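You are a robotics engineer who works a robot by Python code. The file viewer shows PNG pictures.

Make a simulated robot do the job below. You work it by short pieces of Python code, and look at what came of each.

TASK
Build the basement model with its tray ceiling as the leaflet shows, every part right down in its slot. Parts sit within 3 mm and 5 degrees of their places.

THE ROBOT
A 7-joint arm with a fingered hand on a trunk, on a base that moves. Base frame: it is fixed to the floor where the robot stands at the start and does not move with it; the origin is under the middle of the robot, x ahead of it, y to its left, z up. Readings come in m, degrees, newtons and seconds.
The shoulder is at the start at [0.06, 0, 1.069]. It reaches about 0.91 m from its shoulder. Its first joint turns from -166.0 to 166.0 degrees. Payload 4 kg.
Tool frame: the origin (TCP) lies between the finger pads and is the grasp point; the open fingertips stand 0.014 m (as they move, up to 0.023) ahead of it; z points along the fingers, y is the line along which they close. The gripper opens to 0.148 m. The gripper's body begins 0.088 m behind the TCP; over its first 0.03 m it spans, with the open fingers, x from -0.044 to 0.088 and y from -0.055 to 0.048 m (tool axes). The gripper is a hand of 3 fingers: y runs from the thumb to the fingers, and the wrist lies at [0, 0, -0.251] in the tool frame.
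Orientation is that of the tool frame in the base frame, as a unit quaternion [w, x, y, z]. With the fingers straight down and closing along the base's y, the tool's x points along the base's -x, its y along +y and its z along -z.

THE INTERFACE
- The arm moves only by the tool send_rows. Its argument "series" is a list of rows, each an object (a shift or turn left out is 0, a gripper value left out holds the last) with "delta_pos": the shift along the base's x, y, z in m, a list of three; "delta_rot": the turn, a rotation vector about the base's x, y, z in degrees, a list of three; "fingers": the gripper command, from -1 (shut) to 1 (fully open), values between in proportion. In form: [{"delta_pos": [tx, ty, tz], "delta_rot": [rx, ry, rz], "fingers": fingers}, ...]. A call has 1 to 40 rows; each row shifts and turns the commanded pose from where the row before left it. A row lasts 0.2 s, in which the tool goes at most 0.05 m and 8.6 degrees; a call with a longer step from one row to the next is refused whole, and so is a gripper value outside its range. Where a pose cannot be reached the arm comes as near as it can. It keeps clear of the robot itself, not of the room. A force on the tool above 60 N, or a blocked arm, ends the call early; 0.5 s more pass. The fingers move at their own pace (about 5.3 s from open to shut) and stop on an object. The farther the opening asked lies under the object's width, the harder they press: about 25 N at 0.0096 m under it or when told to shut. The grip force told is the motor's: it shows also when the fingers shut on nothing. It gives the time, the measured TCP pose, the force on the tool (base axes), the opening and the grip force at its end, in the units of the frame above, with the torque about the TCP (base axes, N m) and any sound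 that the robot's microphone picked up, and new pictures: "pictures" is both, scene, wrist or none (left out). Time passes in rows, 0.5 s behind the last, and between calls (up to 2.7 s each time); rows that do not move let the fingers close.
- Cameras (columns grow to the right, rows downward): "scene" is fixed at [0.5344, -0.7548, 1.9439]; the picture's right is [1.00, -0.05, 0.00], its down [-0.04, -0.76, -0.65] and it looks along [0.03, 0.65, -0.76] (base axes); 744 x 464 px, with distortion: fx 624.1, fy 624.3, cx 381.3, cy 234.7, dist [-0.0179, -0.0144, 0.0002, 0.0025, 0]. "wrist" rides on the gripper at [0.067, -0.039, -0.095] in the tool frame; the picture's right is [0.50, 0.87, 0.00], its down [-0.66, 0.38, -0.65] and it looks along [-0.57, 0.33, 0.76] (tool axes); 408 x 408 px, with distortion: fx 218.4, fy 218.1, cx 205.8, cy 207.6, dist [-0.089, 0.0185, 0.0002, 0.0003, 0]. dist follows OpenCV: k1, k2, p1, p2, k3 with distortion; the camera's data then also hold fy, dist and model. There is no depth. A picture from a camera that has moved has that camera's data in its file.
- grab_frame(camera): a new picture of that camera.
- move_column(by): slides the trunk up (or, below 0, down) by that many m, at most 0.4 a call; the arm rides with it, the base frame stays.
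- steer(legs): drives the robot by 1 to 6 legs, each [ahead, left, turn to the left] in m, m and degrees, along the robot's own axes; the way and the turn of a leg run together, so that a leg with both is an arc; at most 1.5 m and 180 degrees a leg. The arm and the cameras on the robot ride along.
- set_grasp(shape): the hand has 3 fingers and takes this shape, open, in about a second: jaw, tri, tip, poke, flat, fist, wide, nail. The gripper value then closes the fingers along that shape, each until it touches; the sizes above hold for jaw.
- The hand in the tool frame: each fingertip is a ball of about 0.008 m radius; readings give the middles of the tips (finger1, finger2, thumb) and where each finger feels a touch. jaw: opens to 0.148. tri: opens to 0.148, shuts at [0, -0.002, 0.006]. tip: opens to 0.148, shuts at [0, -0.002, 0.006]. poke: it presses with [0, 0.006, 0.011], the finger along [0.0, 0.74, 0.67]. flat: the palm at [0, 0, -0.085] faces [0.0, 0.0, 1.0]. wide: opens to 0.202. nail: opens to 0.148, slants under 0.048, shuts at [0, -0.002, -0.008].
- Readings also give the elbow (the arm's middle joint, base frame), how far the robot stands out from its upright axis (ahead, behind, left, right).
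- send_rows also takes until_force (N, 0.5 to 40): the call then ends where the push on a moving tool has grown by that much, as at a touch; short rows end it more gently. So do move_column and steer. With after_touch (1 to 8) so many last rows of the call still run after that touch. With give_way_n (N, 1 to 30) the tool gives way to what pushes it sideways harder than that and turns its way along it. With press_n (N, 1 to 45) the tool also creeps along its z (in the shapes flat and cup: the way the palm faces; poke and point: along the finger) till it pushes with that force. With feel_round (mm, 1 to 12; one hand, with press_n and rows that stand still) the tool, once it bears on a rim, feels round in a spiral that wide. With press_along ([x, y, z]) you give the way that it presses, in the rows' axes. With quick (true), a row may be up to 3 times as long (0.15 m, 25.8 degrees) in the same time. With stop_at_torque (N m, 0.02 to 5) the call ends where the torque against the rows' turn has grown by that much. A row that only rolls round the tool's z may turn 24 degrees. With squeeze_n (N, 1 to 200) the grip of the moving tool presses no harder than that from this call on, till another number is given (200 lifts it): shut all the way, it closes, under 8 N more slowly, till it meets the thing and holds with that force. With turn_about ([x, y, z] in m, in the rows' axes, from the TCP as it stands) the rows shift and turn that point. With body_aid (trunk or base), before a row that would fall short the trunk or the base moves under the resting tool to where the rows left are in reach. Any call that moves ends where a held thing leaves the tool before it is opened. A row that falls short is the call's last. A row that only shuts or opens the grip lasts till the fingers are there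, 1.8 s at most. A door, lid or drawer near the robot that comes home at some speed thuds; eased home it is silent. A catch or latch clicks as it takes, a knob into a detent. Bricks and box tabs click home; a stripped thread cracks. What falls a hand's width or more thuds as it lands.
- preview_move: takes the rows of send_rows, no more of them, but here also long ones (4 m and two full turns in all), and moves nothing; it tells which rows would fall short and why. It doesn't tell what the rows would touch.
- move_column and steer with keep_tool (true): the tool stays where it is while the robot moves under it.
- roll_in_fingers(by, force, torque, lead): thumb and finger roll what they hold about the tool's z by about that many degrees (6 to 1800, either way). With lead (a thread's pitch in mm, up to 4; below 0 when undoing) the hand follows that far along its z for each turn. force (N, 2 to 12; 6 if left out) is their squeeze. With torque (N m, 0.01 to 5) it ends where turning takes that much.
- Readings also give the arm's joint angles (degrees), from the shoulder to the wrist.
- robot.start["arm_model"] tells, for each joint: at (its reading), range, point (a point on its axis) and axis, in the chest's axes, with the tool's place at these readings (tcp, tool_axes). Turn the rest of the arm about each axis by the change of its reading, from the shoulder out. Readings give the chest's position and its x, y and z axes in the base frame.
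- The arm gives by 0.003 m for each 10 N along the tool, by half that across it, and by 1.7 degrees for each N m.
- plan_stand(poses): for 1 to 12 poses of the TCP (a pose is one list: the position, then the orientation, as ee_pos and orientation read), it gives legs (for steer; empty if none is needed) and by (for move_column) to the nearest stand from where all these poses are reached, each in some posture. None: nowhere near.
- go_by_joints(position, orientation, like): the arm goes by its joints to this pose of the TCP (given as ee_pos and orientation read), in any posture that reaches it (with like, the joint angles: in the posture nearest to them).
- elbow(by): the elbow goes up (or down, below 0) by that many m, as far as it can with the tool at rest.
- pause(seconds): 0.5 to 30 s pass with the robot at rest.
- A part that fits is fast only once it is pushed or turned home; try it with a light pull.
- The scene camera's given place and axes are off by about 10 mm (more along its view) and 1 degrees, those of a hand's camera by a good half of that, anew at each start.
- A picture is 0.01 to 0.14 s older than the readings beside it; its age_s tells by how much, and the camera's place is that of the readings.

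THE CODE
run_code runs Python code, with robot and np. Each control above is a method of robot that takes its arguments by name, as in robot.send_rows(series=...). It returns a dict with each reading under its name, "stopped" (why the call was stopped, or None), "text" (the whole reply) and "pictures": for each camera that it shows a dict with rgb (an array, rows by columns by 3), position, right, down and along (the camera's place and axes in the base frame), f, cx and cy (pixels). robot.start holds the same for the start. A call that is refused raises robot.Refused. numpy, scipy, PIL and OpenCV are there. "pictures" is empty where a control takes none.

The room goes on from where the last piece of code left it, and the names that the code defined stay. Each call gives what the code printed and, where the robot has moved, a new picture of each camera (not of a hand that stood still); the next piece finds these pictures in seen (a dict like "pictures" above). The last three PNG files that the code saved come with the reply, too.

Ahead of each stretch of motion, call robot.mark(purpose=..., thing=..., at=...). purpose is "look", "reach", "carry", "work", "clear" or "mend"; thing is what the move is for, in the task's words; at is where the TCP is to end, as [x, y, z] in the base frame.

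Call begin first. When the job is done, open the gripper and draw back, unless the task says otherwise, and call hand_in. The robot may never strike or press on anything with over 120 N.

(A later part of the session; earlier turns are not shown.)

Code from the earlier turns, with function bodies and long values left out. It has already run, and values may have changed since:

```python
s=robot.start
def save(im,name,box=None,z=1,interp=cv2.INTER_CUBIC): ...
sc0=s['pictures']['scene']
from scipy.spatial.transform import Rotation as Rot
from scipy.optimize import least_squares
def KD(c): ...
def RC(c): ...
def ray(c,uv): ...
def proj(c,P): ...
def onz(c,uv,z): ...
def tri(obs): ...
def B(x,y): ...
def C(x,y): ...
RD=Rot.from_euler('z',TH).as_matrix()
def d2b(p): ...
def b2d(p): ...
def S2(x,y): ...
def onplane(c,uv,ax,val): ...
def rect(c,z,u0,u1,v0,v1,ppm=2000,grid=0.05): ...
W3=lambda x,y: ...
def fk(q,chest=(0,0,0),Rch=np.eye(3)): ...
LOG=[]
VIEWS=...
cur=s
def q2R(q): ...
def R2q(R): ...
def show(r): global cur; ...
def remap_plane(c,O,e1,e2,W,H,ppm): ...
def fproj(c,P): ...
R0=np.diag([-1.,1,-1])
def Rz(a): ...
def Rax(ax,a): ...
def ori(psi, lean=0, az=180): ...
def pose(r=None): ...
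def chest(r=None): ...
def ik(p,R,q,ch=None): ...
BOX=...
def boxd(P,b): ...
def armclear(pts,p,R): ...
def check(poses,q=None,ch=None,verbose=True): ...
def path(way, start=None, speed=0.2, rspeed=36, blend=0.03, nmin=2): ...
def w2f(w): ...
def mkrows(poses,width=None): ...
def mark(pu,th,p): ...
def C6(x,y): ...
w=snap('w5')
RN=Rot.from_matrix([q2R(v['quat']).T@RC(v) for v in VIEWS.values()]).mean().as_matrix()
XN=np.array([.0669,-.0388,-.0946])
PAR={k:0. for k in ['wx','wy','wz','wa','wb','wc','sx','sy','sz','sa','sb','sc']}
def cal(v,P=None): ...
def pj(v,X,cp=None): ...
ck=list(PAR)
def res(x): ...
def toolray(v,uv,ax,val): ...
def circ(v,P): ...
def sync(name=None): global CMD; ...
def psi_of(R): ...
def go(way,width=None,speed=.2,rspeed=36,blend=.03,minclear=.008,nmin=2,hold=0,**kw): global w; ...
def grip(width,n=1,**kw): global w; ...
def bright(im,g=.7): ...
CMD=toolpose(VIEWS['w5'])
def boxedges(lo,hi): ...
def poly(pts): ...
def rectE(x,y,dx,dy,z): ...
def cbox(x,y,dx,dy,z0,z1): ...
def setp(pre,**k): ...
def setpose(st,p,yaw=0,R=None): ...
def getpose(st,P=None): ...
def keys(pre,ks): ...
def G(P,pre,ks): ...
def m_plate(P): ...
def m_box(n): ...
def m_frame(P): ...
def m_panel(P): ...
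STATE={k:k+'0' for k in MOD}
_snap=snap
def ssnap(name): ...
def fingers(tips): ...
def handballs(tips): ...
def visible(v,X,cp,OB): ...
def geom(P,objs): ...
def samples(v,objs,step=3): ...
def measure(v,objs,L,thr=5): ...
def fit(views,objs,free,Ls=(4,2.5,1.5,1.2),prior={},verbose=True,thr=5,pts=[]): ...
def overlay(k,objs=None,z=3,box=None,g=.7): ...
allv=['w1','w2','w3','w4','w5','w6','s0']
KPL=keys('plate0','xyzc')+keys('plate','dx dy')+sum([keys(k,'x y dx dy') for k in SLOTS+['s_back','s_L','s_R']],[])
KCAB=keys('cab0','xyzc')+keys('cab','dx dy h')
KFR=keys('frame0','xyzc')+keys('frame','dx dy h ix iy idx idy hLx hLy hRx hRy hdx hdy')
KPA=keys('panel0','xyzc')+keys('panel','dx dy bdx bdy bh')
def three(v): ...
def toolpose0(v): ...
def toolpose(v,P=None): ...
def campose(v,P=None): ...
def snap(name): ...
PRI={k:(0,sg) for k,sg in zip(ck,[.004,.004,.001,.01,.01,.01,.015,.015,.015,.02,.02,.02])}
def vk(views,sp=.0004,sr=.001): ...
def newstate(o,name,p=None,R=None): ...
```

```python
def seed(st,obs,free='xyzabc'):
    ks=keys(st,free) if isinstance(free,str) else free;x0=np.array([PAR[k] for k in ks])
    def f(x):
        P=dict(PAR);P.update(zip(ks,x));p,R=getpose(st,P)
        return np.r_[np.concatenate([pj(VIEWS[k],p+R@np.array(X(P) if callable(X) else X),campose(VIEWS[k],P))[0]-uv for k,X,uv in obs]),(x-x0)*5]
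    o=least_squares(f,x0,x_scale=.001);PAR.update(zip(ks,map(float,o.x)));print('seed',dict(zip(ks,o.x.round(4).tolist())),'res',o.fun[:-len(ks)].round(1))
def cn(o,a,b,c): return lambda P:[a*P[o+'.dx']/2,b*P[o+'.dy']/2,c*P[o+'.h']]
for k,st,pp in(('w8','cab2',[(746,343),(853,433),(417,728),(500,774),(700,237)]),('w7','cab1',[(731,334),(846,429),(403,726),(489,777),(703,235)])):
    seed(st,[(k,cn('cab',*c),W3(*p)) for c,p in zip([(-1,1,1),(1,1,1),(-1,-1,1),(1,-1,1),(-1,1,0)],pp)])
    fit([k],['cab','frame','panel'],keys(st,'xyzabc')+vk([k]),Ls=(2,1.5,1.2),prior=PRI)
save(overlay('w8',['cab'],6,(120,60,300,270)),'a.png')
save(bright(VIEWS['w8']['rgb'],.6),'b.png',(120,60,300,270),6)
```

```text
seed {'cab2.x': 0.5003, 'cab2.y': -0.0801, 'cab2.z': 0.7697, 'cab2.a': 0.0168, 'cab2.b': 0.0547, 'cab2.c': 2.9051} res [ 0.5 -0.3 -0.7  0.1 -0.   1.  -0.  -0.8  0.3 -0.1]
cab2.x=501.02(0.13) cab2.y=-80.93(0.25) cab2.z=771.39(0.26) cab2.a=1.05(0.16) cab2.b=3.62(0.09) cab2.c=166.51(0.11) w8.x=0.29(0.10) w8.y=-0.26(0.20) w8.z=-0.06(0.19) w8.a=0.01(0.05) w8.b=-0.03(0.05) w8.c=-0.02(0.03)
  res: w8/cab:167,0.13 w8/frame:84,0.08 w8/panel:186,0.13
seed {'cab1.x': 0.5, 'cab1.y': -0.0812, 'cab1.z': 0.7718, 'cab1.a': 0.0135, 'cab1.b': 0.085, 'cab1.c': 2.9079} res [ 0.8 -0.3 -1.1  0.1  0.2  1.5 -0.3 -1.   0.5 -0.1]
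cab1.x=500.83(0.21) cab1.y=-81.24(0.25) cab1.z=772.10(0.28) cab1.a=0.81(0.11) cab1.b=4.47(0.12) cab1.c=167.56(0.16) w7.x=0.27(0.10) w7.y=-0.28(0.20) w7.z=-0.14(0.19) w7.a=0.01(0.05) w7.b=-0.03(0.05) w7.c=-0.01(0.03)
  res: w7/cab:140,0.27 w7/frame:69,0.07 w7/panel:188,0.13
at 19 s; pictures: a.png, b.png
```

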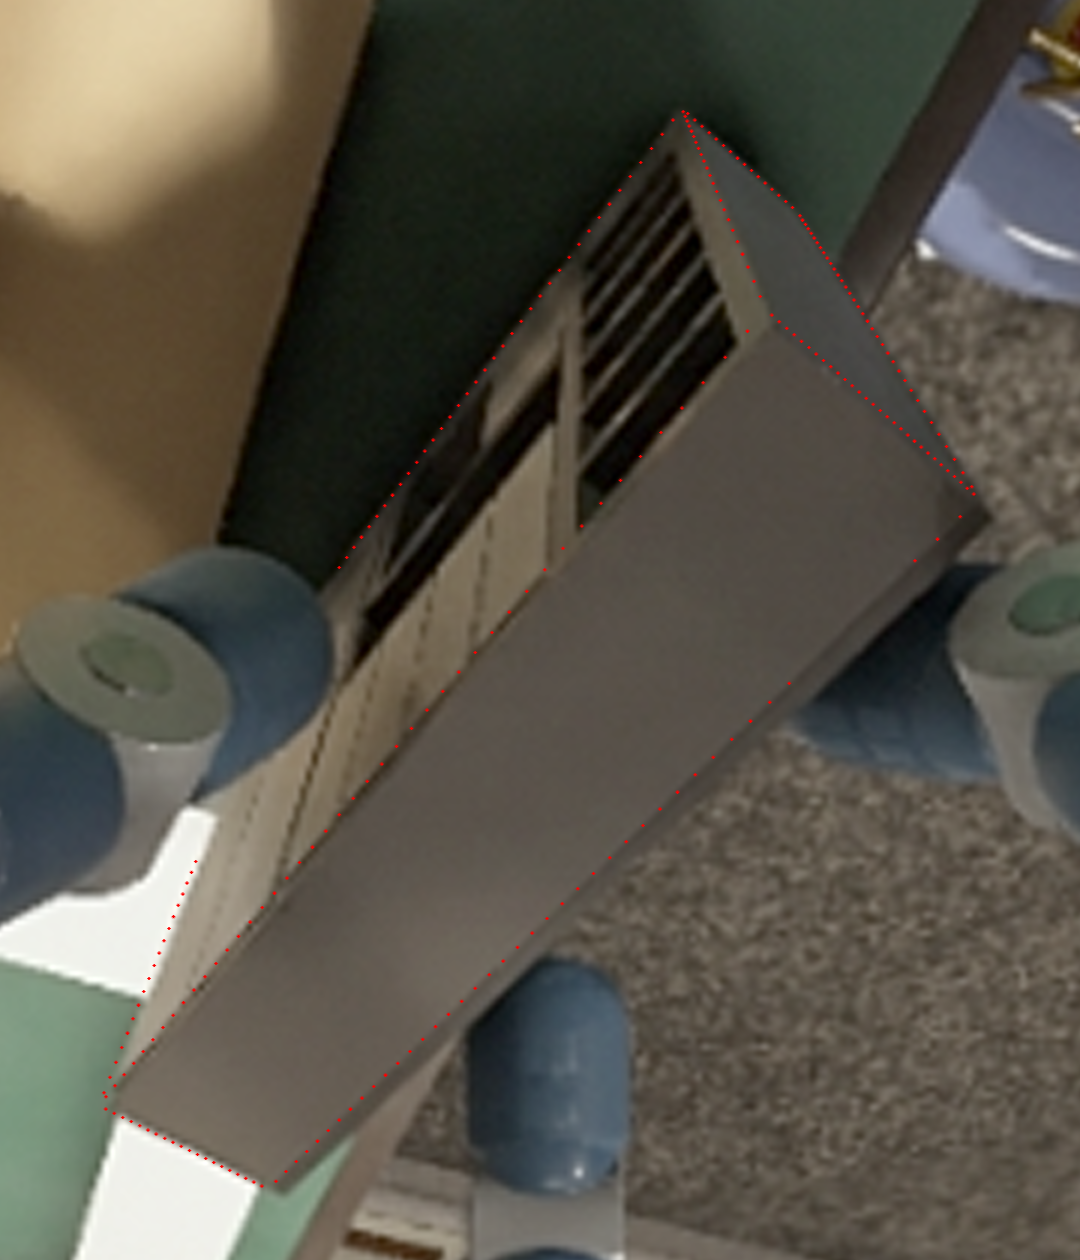

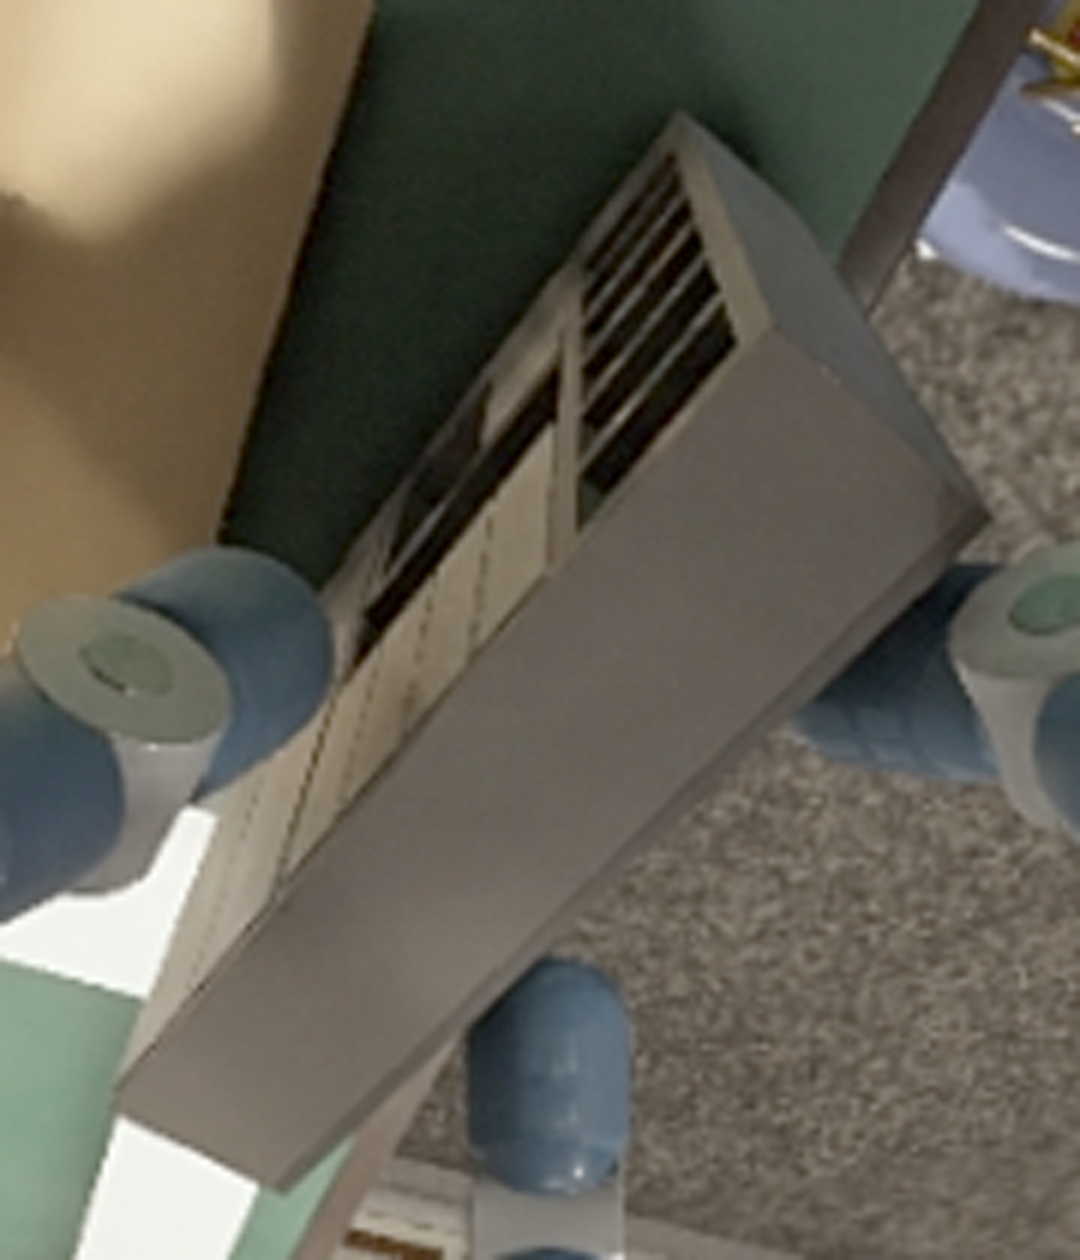

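```python
setp('cab',dx=.022,dy=.100,h=.103);setpose('cab0',[.505,-.0842,.772],173.1)
fit(['w5','w6','s0'],['cab'],keys('cab0','xyzc')+['cab.h'],Ls=(2,1.5,1.2),prior=PRI)
newstate('cab','cab3',[.501,-.081,.772],Rz(166.5))
mark('mend','cabinet',[.4955,-.0797,.868])
go([([.4955,-.0797,.868],ori(166.5))],speed=.03,rspeed=20)
newstate('cab','cab4')
grip(.026,n=3,squeeze_n=200)
fit([w['name']],['cab','frame','panel'],keys('cab4','xyzabc')+vk([w['name']]),Ls=(6,4,2,1.2),prior=PRI)
save(overlay(w['name']),'a.png')
```

```text
cab0.x=504.74(0.07) cab0.y=-84.79(0.09) cab0.z=770.64(0.73) cab0.c=173.01(0.08) cab.h=104.10(0.65)
  res: w5/cab:121,0.14 w6/cab:180,0.16 s0/cab:64,0.19
check: n 4 ik err 0.0001 clear (np.float64(0.106), 'cupboard', 0) q end [  15.   13.   64.  121.  -15.   54. -109.] elbow [ 0.335 -0.311  1.282] wrist [ 0.496 -0.08   1.119]
t 20.0 stopped: None | desk tcp [ 0.4952 -0.0794  0.8686] psi 166.38 z [ 0.0007 -0.0019 -1.    ] F [ 0.3  0.3 -0.8] T [-0.01 -0.02  0.01] w 0.046 g 0.1
   q [15.2, 13.5, 63.6, 121.2, -15.0, 53.7, -109.3] elbow [ 0.3374 -0.31    1.2812] chest [ 0.1753 -0.318   0.9585] tips [[0.0271, 0.0153, 0.0057], [-0.026, 0.0147, 0.0061], [-0.0008, -0.031, 0.006]]
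    {"joints allow a turn about the tool's z of": [290.0, -110.0]}
   w9 true [ 0.4959 -0.0797  0.8683] err mm [0.4 0.  0.3] deg [-0.1  -0.   -0.11]
t 21.9 stopped: None | desk tcp [ 0.4955 -0.0779  0.8673] psi 166.54 z [ 0.0007 -0.0019 -1.    ] F [-0.5  0.8 -0.4] T [0.04 0.   0.  ] w 0.0276 g 4.4
   q [15.1, 13.5, 63.6, 121.3, -15.1, 53.7, -109.2] elbow [ 0.3374 -0.31    1.2812] chest [ 0.1753 -0.318   0.9585] tips [[0.009, 0.0104, 0.0019], [-0.011, 0.0092, 0.0014], [0.0001, -0.0237, 0.0059]]
    {'mean force': [-0.16, 0.12, 0.16], 'touch': [[0.0091, 0.0044, 0.0033], [-0.0115, 0.0047, 0.0033], [-0.0001, -0.018, 0.0054]], "joints allow a turn about the tool's z of": [290.0, -110.0]}
   w10 true [ 0.4955 -0.0786  0.8678]
cab4.x=495.14(0.14) cab4.y=-79.32(0.25) cab4.z=773.26(0.27) cab4.a=1.26(0.09) cab4.b=3.95(0.09) cab4.c=166.15(0.09) w10.x=-0.16(0.11) w10.y=-0.27(0.21) w10.z=-0.41(0.21) w10.a=0.03(0.05) w10.b=0.00(0.05) w10.c=-0.05(0.03)
  res: w10/cab:169,0.14 w10/frame:66,0.08 w10/panel:178,0.19
at 22 s; pictures: scene, wrist, a.png
```

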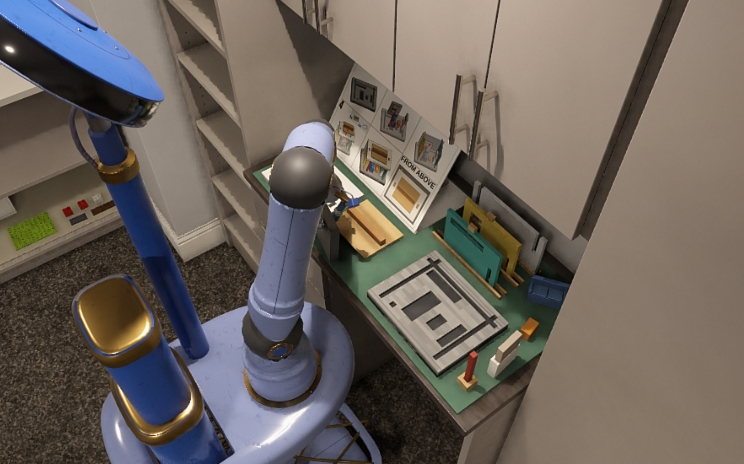

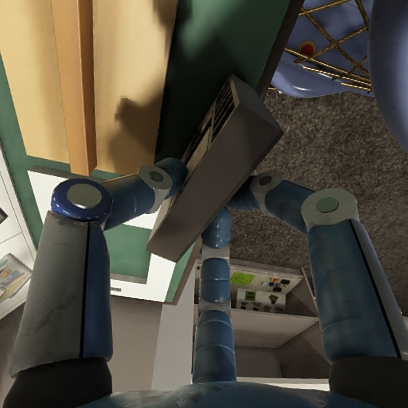

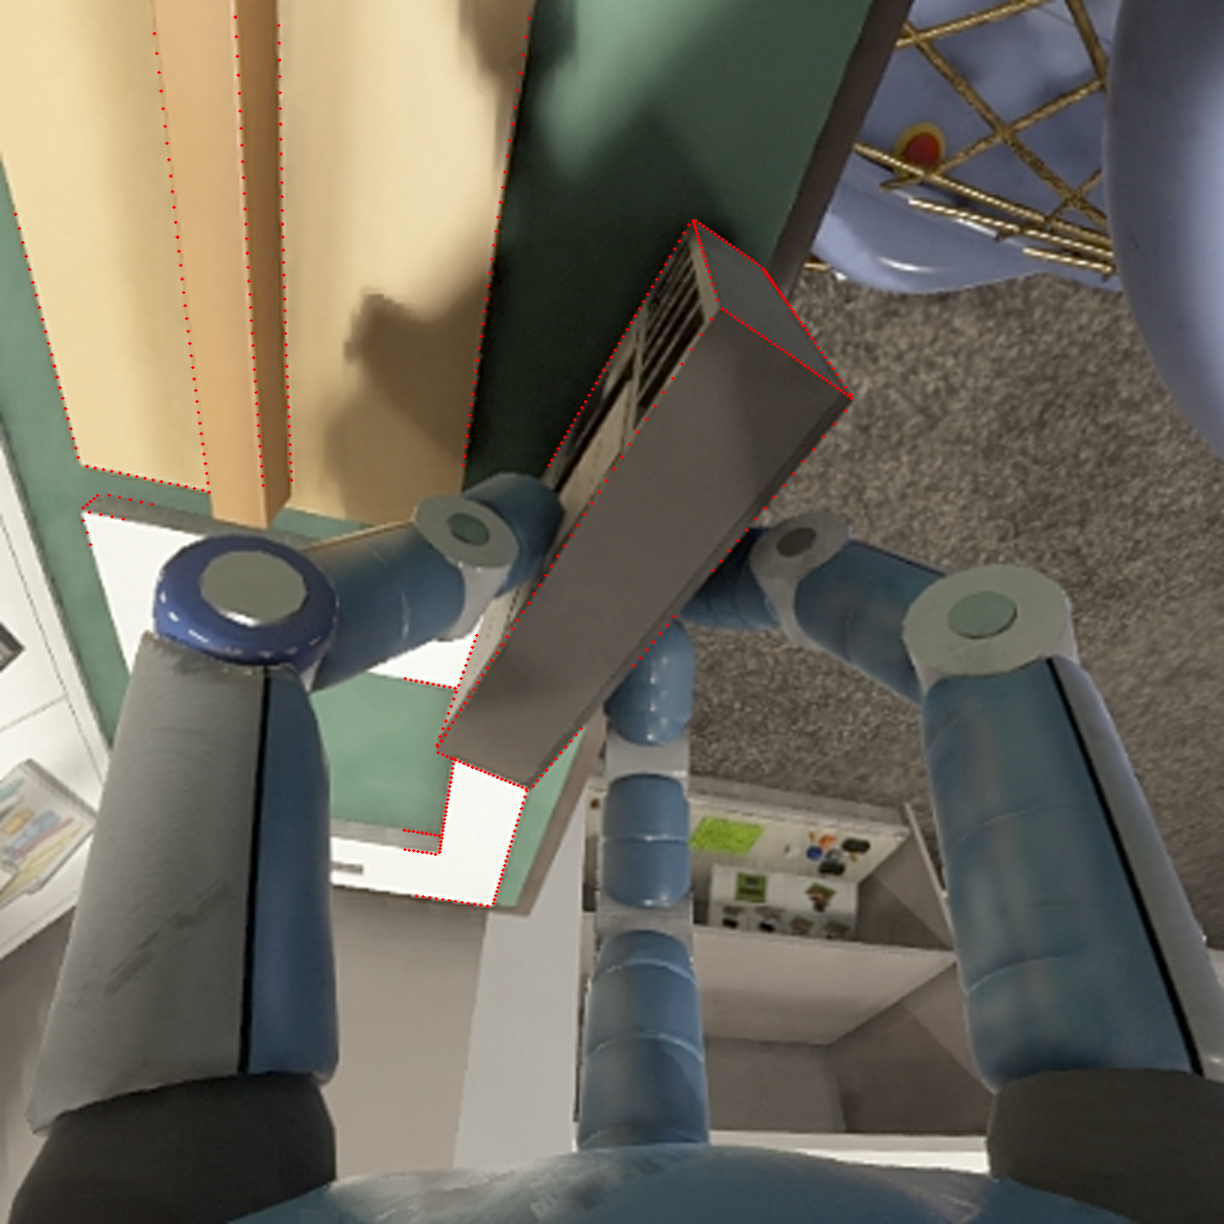

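```python
HELD={}
def hold(o,v=None):
    v=v or w;p,R=toolpose(v);po,Ro=getpose(v['st'][o]);HELD.clear();HELD.update(o=o,p=(po-p)@R,R=R.T@Ro)
    print('   in hand',HELD['p']*1000,np.degrees(Rot.from_matrix(R0.T@HELD['R']).as_euler('zyx')).round(2))
def tool4(po,Ro):
    R=Ro@HELD['R'].T;return np.array(po)-R@HELD['p'],R
def predict():
    o=HELD['o'];p,R=toolpose(w);st=o+'_'+w['name'];newstate(o,st,p+R@HELD['p'],R@HELD['R']);w['st'][o]=st;return st
def slotpose(k,dz=0,yaw=0):
    p,R=getpose(STATE['plate']);return p+R@[PAR[k+'.x'],PAR[k+'.y'],dz],R@Rz(yaw)
def rel(st,k,yaw=0):
    p,R=slotpose(k,0,yaw);po,Ro=getpose(st);print('   %s vs slot: mm'%st,((po-p)*1000).round(2),'deg',np.degrees(Rot.from_matrix(Ro@R.T).as_rotvec()).round(2))
def track(others,Ls=(4,2.5,1.5,1.2),scene=True,thr=5):
    global CMD
    st=predict();n=w['name'];vs=[n]
    if scene: ssnap('s'+n);vs.append('s'+n)
    fit(vs,[HELD['o']]+others,keys(st,'xyzabc')+vk([n]),Ls=Ls,prior=PRI,thr=thr);hold(HELD['o']);CMD=toolpose(w);return st
hold('cab');CMD=toolpose(w)
T=tool4(*slotpose('s_cab',.012));print(T[0])
way=[(CMD[0]+[0,0,.045],CMD[1]),([.555,-.215,.92],ori(85)),T]
c=check(path(way,rspeed=40));check(path([tool4(*slotpose('s_cab',-.01))],start=T),q=c[2])
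```

```text
in hand [ 0.3502  0.1168 94.1648] [89.75 -0.36  4.13]
[ 0.6444 -0.3476  0.9005]
check: n 24 ik err 0.0001 clear (np.float64(-0.002), 'cupboard', 23) q end [ 34.  19.  36. 103. -11.  67.   5.] elbow [ 0.36  -0.375  1.268] wrist [ 0.662 -0.349  1.15 ]
check: n 2 ik err 0.0000 clear (np.float64(0.005), 'cupboard', 0) q end [ 33.  20.  35. 105. -13.  63.   6.] elbow [ 0.368 -0.379  1.264] wrist [ 0.662 -0.349  1.129]
at 22 s; pictures: none, as the robot has not moved
```

```python
S=cal('s0')
def pl(k,uv,ax,val): return onplane(cal(k),uv,ax,val)
print('desk left',pl('s0',S2(645,270),2,.769),pl('w5',W3(270,778),2,.769),pl('w5',W3(455,823),2,.769))
print('desk right',pl('w1',W3(250,708),2,.769),pl('w1',W3(337,398),2,.769),pl('w1',W3(330,425),2,.769),pl('w1',W3(322,450),2,.769),pl('w1',W3(415,168),2,.769))
for u in(.59,.60,.61,.62,.63,.64):
    print(u,[pl('s0',S2(*p),0,u)[1:] for p in [(1144,479),(788,182),(555,0)]],'filler',pl('s0',S2(1177,482),0,u+.02)[1:],'handles',[pl('s0',S2(*p),0,u-.032)[1:] for p in[(903,288),(940,320),(612,48),(637,68)]])
save(sc0['rgb'],'a.png',(530,170,640,300),8);save(sc0['rgb'],'b.png',(230,0,380,110),7)
c0,Rc=chest()
for dz in(.05,.08,.11):
    ch=(c0-[0,0,dz],Rc);c=check(path(way,rspeed=40),ch=ch)
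    check([(np.array([.82,-.52,.81]),ori(30,12))],q=c[2],ch=ch)
```

```text
desk left [0.7045 0.2699 0.769 ] [0.6153 0.2697 0.769 ] [0.4858 0.2678 0.769 ]
desk right [ 0.9191 -0.6196  0.769 ] [ 0.6045 -0.6253  0.769 ] [ 0.6235 -0.6243  0.769 ] [ 0.6426 -0.6243  0.769 ] [ 0.4698 -0.6259  0.769 ]
0.59 [array([-0.6252,  1.2681]), array([-0.2021,  1.2641]), array([0.2173, 1.245 ])] filler [-0.6394  1.2647] handles [array([-0.3936,  1.2955]), array([-0.4374,  1.2951]), array([0.041 , 1.2865]), array([-0.0045,  1.2881])]
0.6 [array([-0.6199,  1.2558]), array([-0.1892,  1.2518]), array([0.2377, 1.2324])] filler [-0.6345  1.2528] handles [array([-0.3836,  1.283 ]), array([-0.4282,  1.2826]), array([0.0593, 1.2739]), array([0.0129, 1.2755])]
0.61 [array([-0.6147,  1.2436]), array([-0.1763,  1.2394]), array([0.2581, 1.2197])] filler [-0.6297  1.2409] handles [array([-0.3736,  1.2705]), array([-0.419 ,  1.2701]), array([0.0776, 1.2612]), array([0.0303, 1.2629])]
0.62 [array([-0.6094,  1.2313]), array([-0.1635,  1.2271]), array([0.2785, 1.207 ])] filler [-0.6249  1.229 ] handles [array([-0.3636,  1.2581]), array([-0.4099,  1.2576]), array([0.0959, 1.2486]), array([0.0478, 1.2503])]
0.63 [array([-0.6041,  1.2191]), array([-0.1506,  1.2148]), array([0.2989, 1.1944])] filler [-0.62    1.2171] handles [array([-0.3536,  1.2456]), array([-0.4007,  1.2452]), array([0.1142, 1.2359]), array([0.0652, 1.2376])]
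0.64 [array([-0.5989,  1.2068]), array([-0.1377,  1.2025]), array([0.3193, 1.1817])] filler [-0.6152  1.2052] handles [array([-0.3436,  1.2331]), array([-0.3915,  1.2327]), array([0.1325, 1.2233]), array([0.0826, 1.225 ])]
check: n 24 ik err 0.0001 clear (np.float64(0.01), 'cupboard', 23) q end [ 43.  18.  47.  97. -13.  75.   7.] elbow [ 0.347 -0.383  1.222] wrist [ 0.662 -0.349  1.15 ]
check: n 1 ik err 0.0001 clear (np.float64(0.035), 'wallR', 0) q end [ 44.  49.  44.  68. -33.  63. -32.] elbow [ 0.448 -0.488  1.109] wrist [ 0.768 -0.52   1.055]
check: n 24 ik err 0.0001 clear (np.float64(0.014), 'cupboard', 16) q end [ 46.  18.  52.  93. -13.  80.   7.] elbow [ 0.342 -0.386  1.193] wrist [ 0.662 -0.349  1.15 ]
check: n 1 ik err 0.0001 clear (np.float64(0.035), 'wallR', 0) q end [ 46.  49.  49.  65. -35.  68. -32.] elbow [ 0.445 -0.49   1.082] wrist [ 0.768 -0.52   1.055]
check: n 24 ik err 0.0001 clear (np.float64(0.014), 'cupboard', 16) q end [ 49.  18.  56.  88. -14.  86.   8.] elbow [ 0.34  -0.39   1.163] wrist [ 0.662 -0.349  1.15 ]
check: n 1 ik err 0.0001 clear (np.float64(0.035), 'wallR', 0) q end [ 46.  49.  53.  61. -37.  73. -32.] elbow [ 0.444 -0.49   1.053] wrist [ 0.768 -0.52   1.055]
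at 22 s; pictures: a.png, b.png
```

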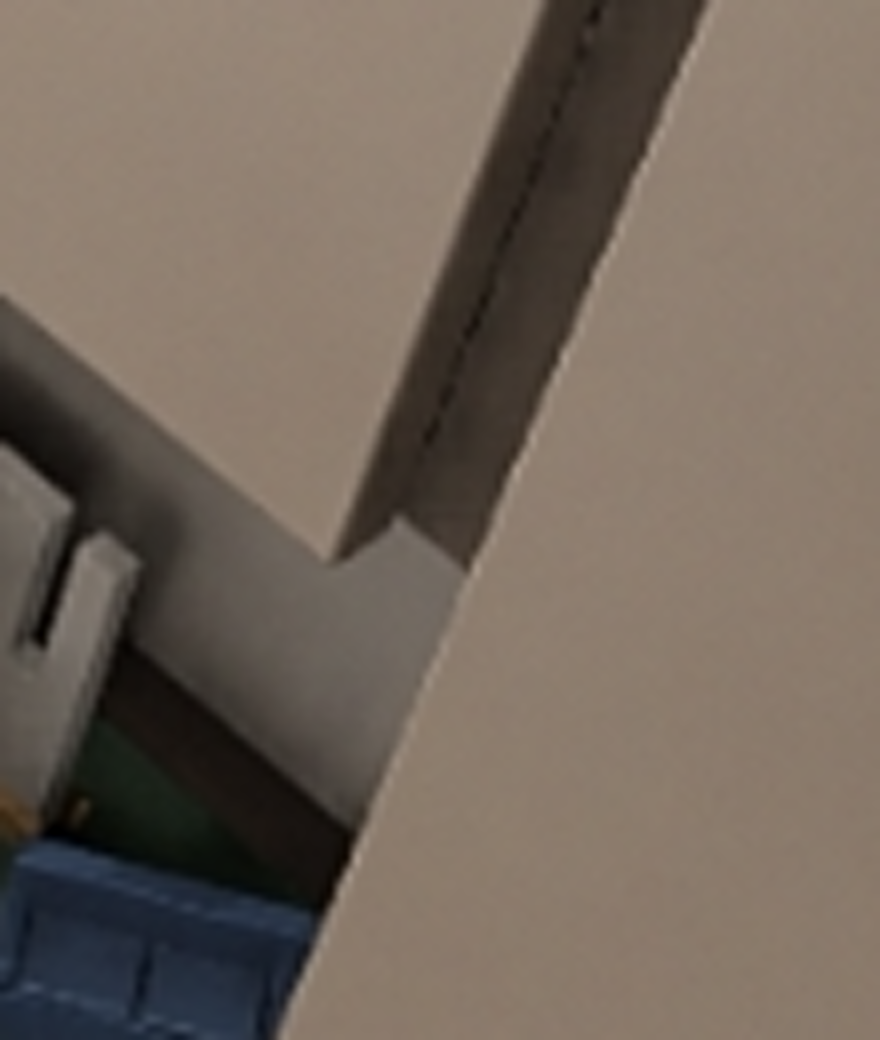

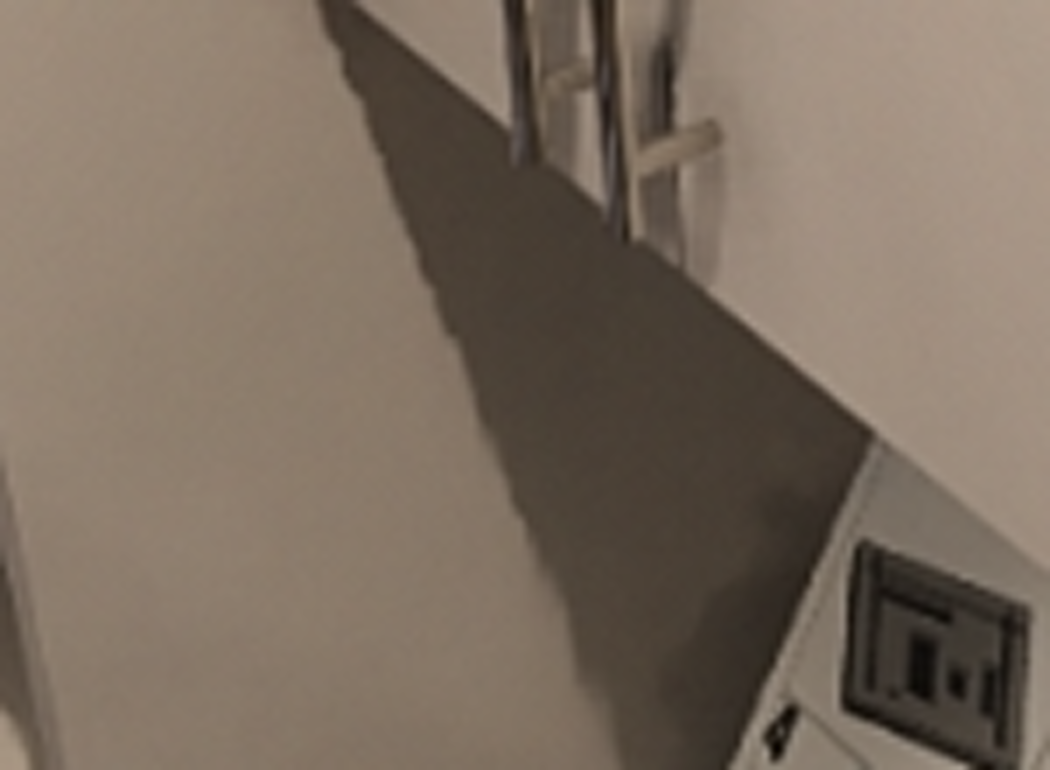

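```python
BOX.update(cupboard=([.605,-.7,1.222],[1,.35,2.2]),handleR=([.568,-.43,1.25],[.62,-.35,1.5]),handleL=([.568,.02,1.248],[.62,.105,1.5]),wallR=([.6,-1.5,0],[1.2,-.62,2.4]),back=([.91,-1,0],[1.2,1,2.4]),panelL=([.47,.267,0],[1,.8,2.4]))
mark('carry','cabinet',tool4(*slotpose('s_cab',-.008))[0])
go([(CMD[0]+[0,0,.042],CMD[1])],speed=.08)
st=track(['frame','panel'])
show(robot.move_column(by=-.06,keep_tool=True));w=sync();print(CMD[0],cur['mean force'] if 'mean force' in cur else '')
st=track(['frame','panel'])
save(overlay(w['name']),'a.png')
```

```text
check: n 5 ik err 0.0001 clear (np.float64(0.086), 'cupboard', 4) q end [  20.    8.   67.  117.   -8.   60. -116.] elbow [ 0.303 -0.307  1.29 ] wrist [ 0.495 -0.079  1.16 ]
t 23.4 stopped: None | desk tcp [ 0.4937 -0.0799  0.9106] psi 166.54 z [ 0.0007 -0.0019 -1.    ] F [ 0.2  0.2 -0.7] T [ 0.02 -0.   -0.01] w 0.0277 g 4.0
   q [20.2, 7.4, 66.6, 117.2, -7.9, 60.1, -116.0] elbow [ 0.2994 -0.3066  1.2915] chest [ 0.1754 -0.318   0.9585] tips [[0.0114, 0.0103, 0.0029], [-0.0135, 0.0109, 0.0026], [0.0001, -0.0237, 0.0059]]
    {'touch': [[0.0109, 0.0044, 0.0046], [-0.0132, 0.0039, 0.0041], [0.0, -0.0179, 0.0054]], "joints allow a turn about the tool's z of": [290.0, -110.0]}
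   w11 true [ 0.4942 -0.0792  0.9103] err mm [-1.1 -0.3  0.9] deg [-0.05 -0.03  0.04]
cab_w11.x=495.35(0.18) cab_w11.y=-80.36(0.27) cab_w11.z=816.78(0.34) cab_w11.a=1.07(0.12) cab_w11.b=3.58(0.10) cab_w11.c=166.71(0.10) w11.x=0.42(0.14) w11.y=-0.06(0.20) w11.z=-0.50(0.25) w11.a=0.01(0.04) w11.b=-0.01(0.05) w11.c=-0.04(0.04)
  res: w11/cab:163,0.19 w11/frame:74,0.13 w11/panel:226,0.17 sw11/cab:32,0.21 sw11/frame:9,0.16 sw11/panel:90,0.09
   in hand [ 0.7978 -0.875  92.9955] [90.29 -0.3   3.76]
t 25.0 stopped: None | desk tcp [ 0.4941 -0.0803  0.9105] psi 166.38 z [ 0.0007 -0.0019 -1.    ] F [ 0.4  0.1 -1.4] T [-0.02 -0.03  0.03] w 0.0278 g 3.8
   q [25.9, -0.2, 68.0, 110.0, 0.1, 70.2, -124.1] elbow [ 0.2577 -0.2929  1.2354] chest [ 0.1757 -0.3181  0.8992] tips [[0.0111, 0.0117, 0.0036], [-0.0135, 0.0109, 0.0026], [0.0, -0.0228, 0.0062]]
    {'touch': [[0.0111, 0.0041, 0.0041], [-0.0127, 0.0052, 0.004], [-0.0007, -0.0163, 0.0057]]}
[ 0.4946 -0.0797  0.9101] 
cab_w12.x=495.66(0.18) cab_w12.y=-81.58(0.24) cab_w12.z=816.91(0.35) cab_w12.a=0.57(0.10) cab_w12.b=3.54(0.11) cab_w12.c=167.01(0.10) w12.x=0.48(0.14) w12.y=0.04(0.20) w12.z=-0.40(0.25) w12.a=0.03(0.04) w12.b=-0.01(0.05) w12.c=-0.00(0.04)
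  res: w12/cab:167,0.23 w12/frame:76,0.13 w12/panel:228,0.17 sw12/cab:36,0.23 sw12/frame:11,0.15 sw12/panel:90,0.09
   in hand [ 1.5383 -0.9714 92.7634] [90.58  0.16  3.59]
at 25 s; pictures: scene, wrist, a.png
```

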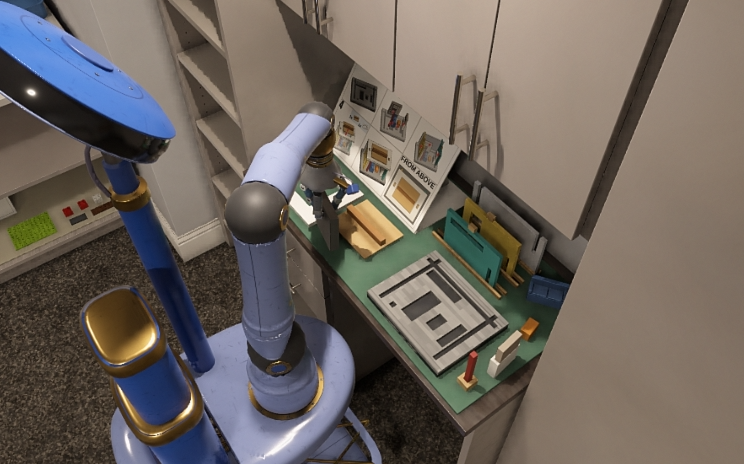

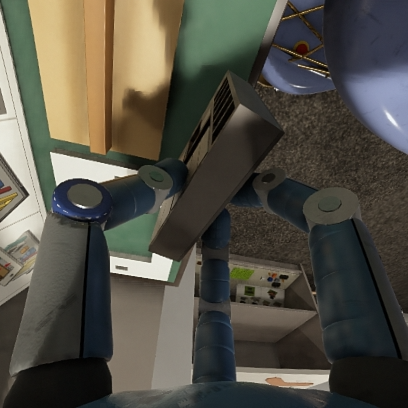

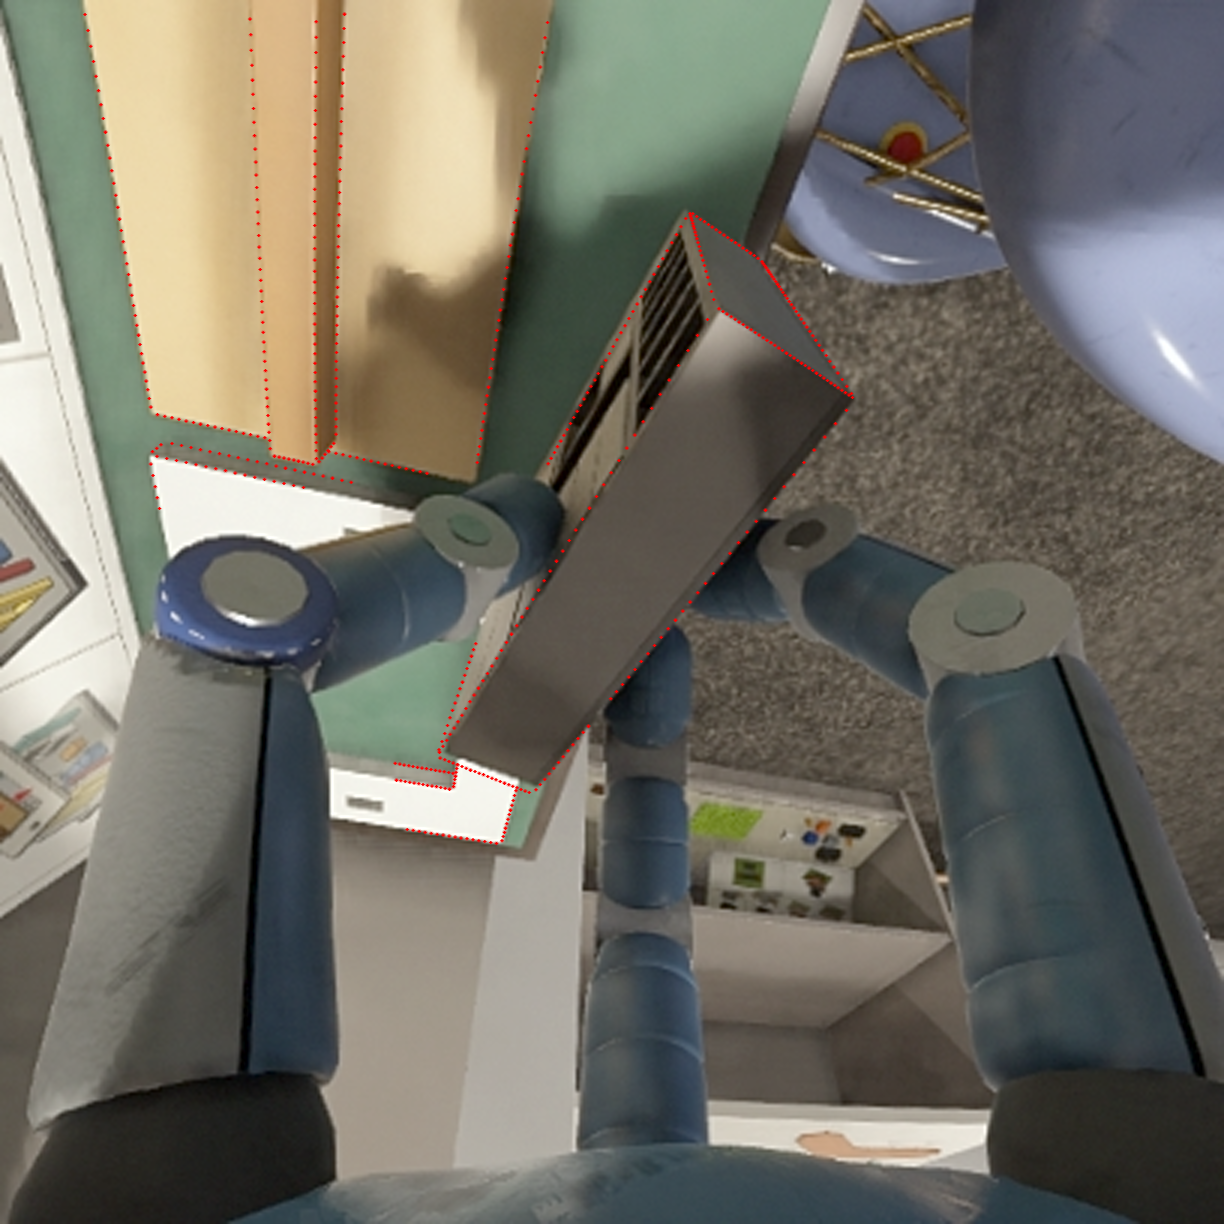

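```python
T=tool4(*slotpose('s_cab',.006));T2=tool4(*slotpose('s_cab',.018))
go([T2,T],rspeed=38,blend=.01)
st=track(['plate']);rel(st,'s_cab')
save(overlay(w['name']),'a.png');save(overlay('s'+w['name'],None,7,(360,210,520,380)),'b.png');save(bright(w['rgb'],.6),'c.png',(120,40,310,280),6)
```

```text
check: n 24 ik err 0.0000 clear (np.float64(0.013), 'cupboard', 21) q end [ 38.  16.  41.  97. -11.  74.   6.] elbow [ 0.344 -0.372  1.216] wrist [ 0.66  -0.347  1.143]
t 30.3 stopped: None | desk tcp [ 0.6439 -0.3476  0.893 ] psi -0.04 z [-0.0607 -0.0056 -0.9981] F [-0.3 -0.1 -1.4] T [ 0.01 -0.04 -0.04] w 0.0268 g 2.6
   q [37.7, 15.5, 40.3, 97.4, -10.5, 74.5, 5.5] elbow [ 0.3419 -0.3681  1.2157] chest [ 0.1749 -0.3177  0.8987] tips [[0.0129, 0.011, 0.0039], [-0.0148, 0.0106, 0.0039], [-0.0005, -0.0248, 0.0068]]
    {'touch': [[0.013, 0.0041, 0.0043], [-0.0151, 0.0041, 0.0036], [-0.0003, -0.0176, 0.0075]], "joints allow a turn about the tool's z of": [170.0, -220.0]}
   w13 true [ 0.644  -0.3473  0.8937] err mm [-0.5  0.7  0.6] deg [-0.15 -0.06  0.08]
cab_w13.x=635.68(0.17) cab_w13.y=-348.75(0.20) cab_w13.z=798.03(0.24) cab_w13.a=-1.43(0.12) cab_w13.b=1.22(0.11) cab_w13.c=-0.22(0.11) w13.x=-0.17(0.13) w13.y=-0.04(0.12) w13.z=-0.19(0.14) w13.a=0.05(0.05) w13.b=-0.03(0.05) w13.c=-0.06(0.04)
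  res: w13/cab:158,0.24 w13/plate:320,0.27 sw13/cab:44,0.37 sw13/plate:268,0.07
   in hand [-0.9912 -2.3412 95.8054] [89.9  -1.18  2.29]
   cab_w13 vs slot: mm [-2.07 -2.04  3.48] deg [-1.44  1.21 -0.66]
at 30 s; pictures: scene, wrist, a.png, b.png, c.png
```

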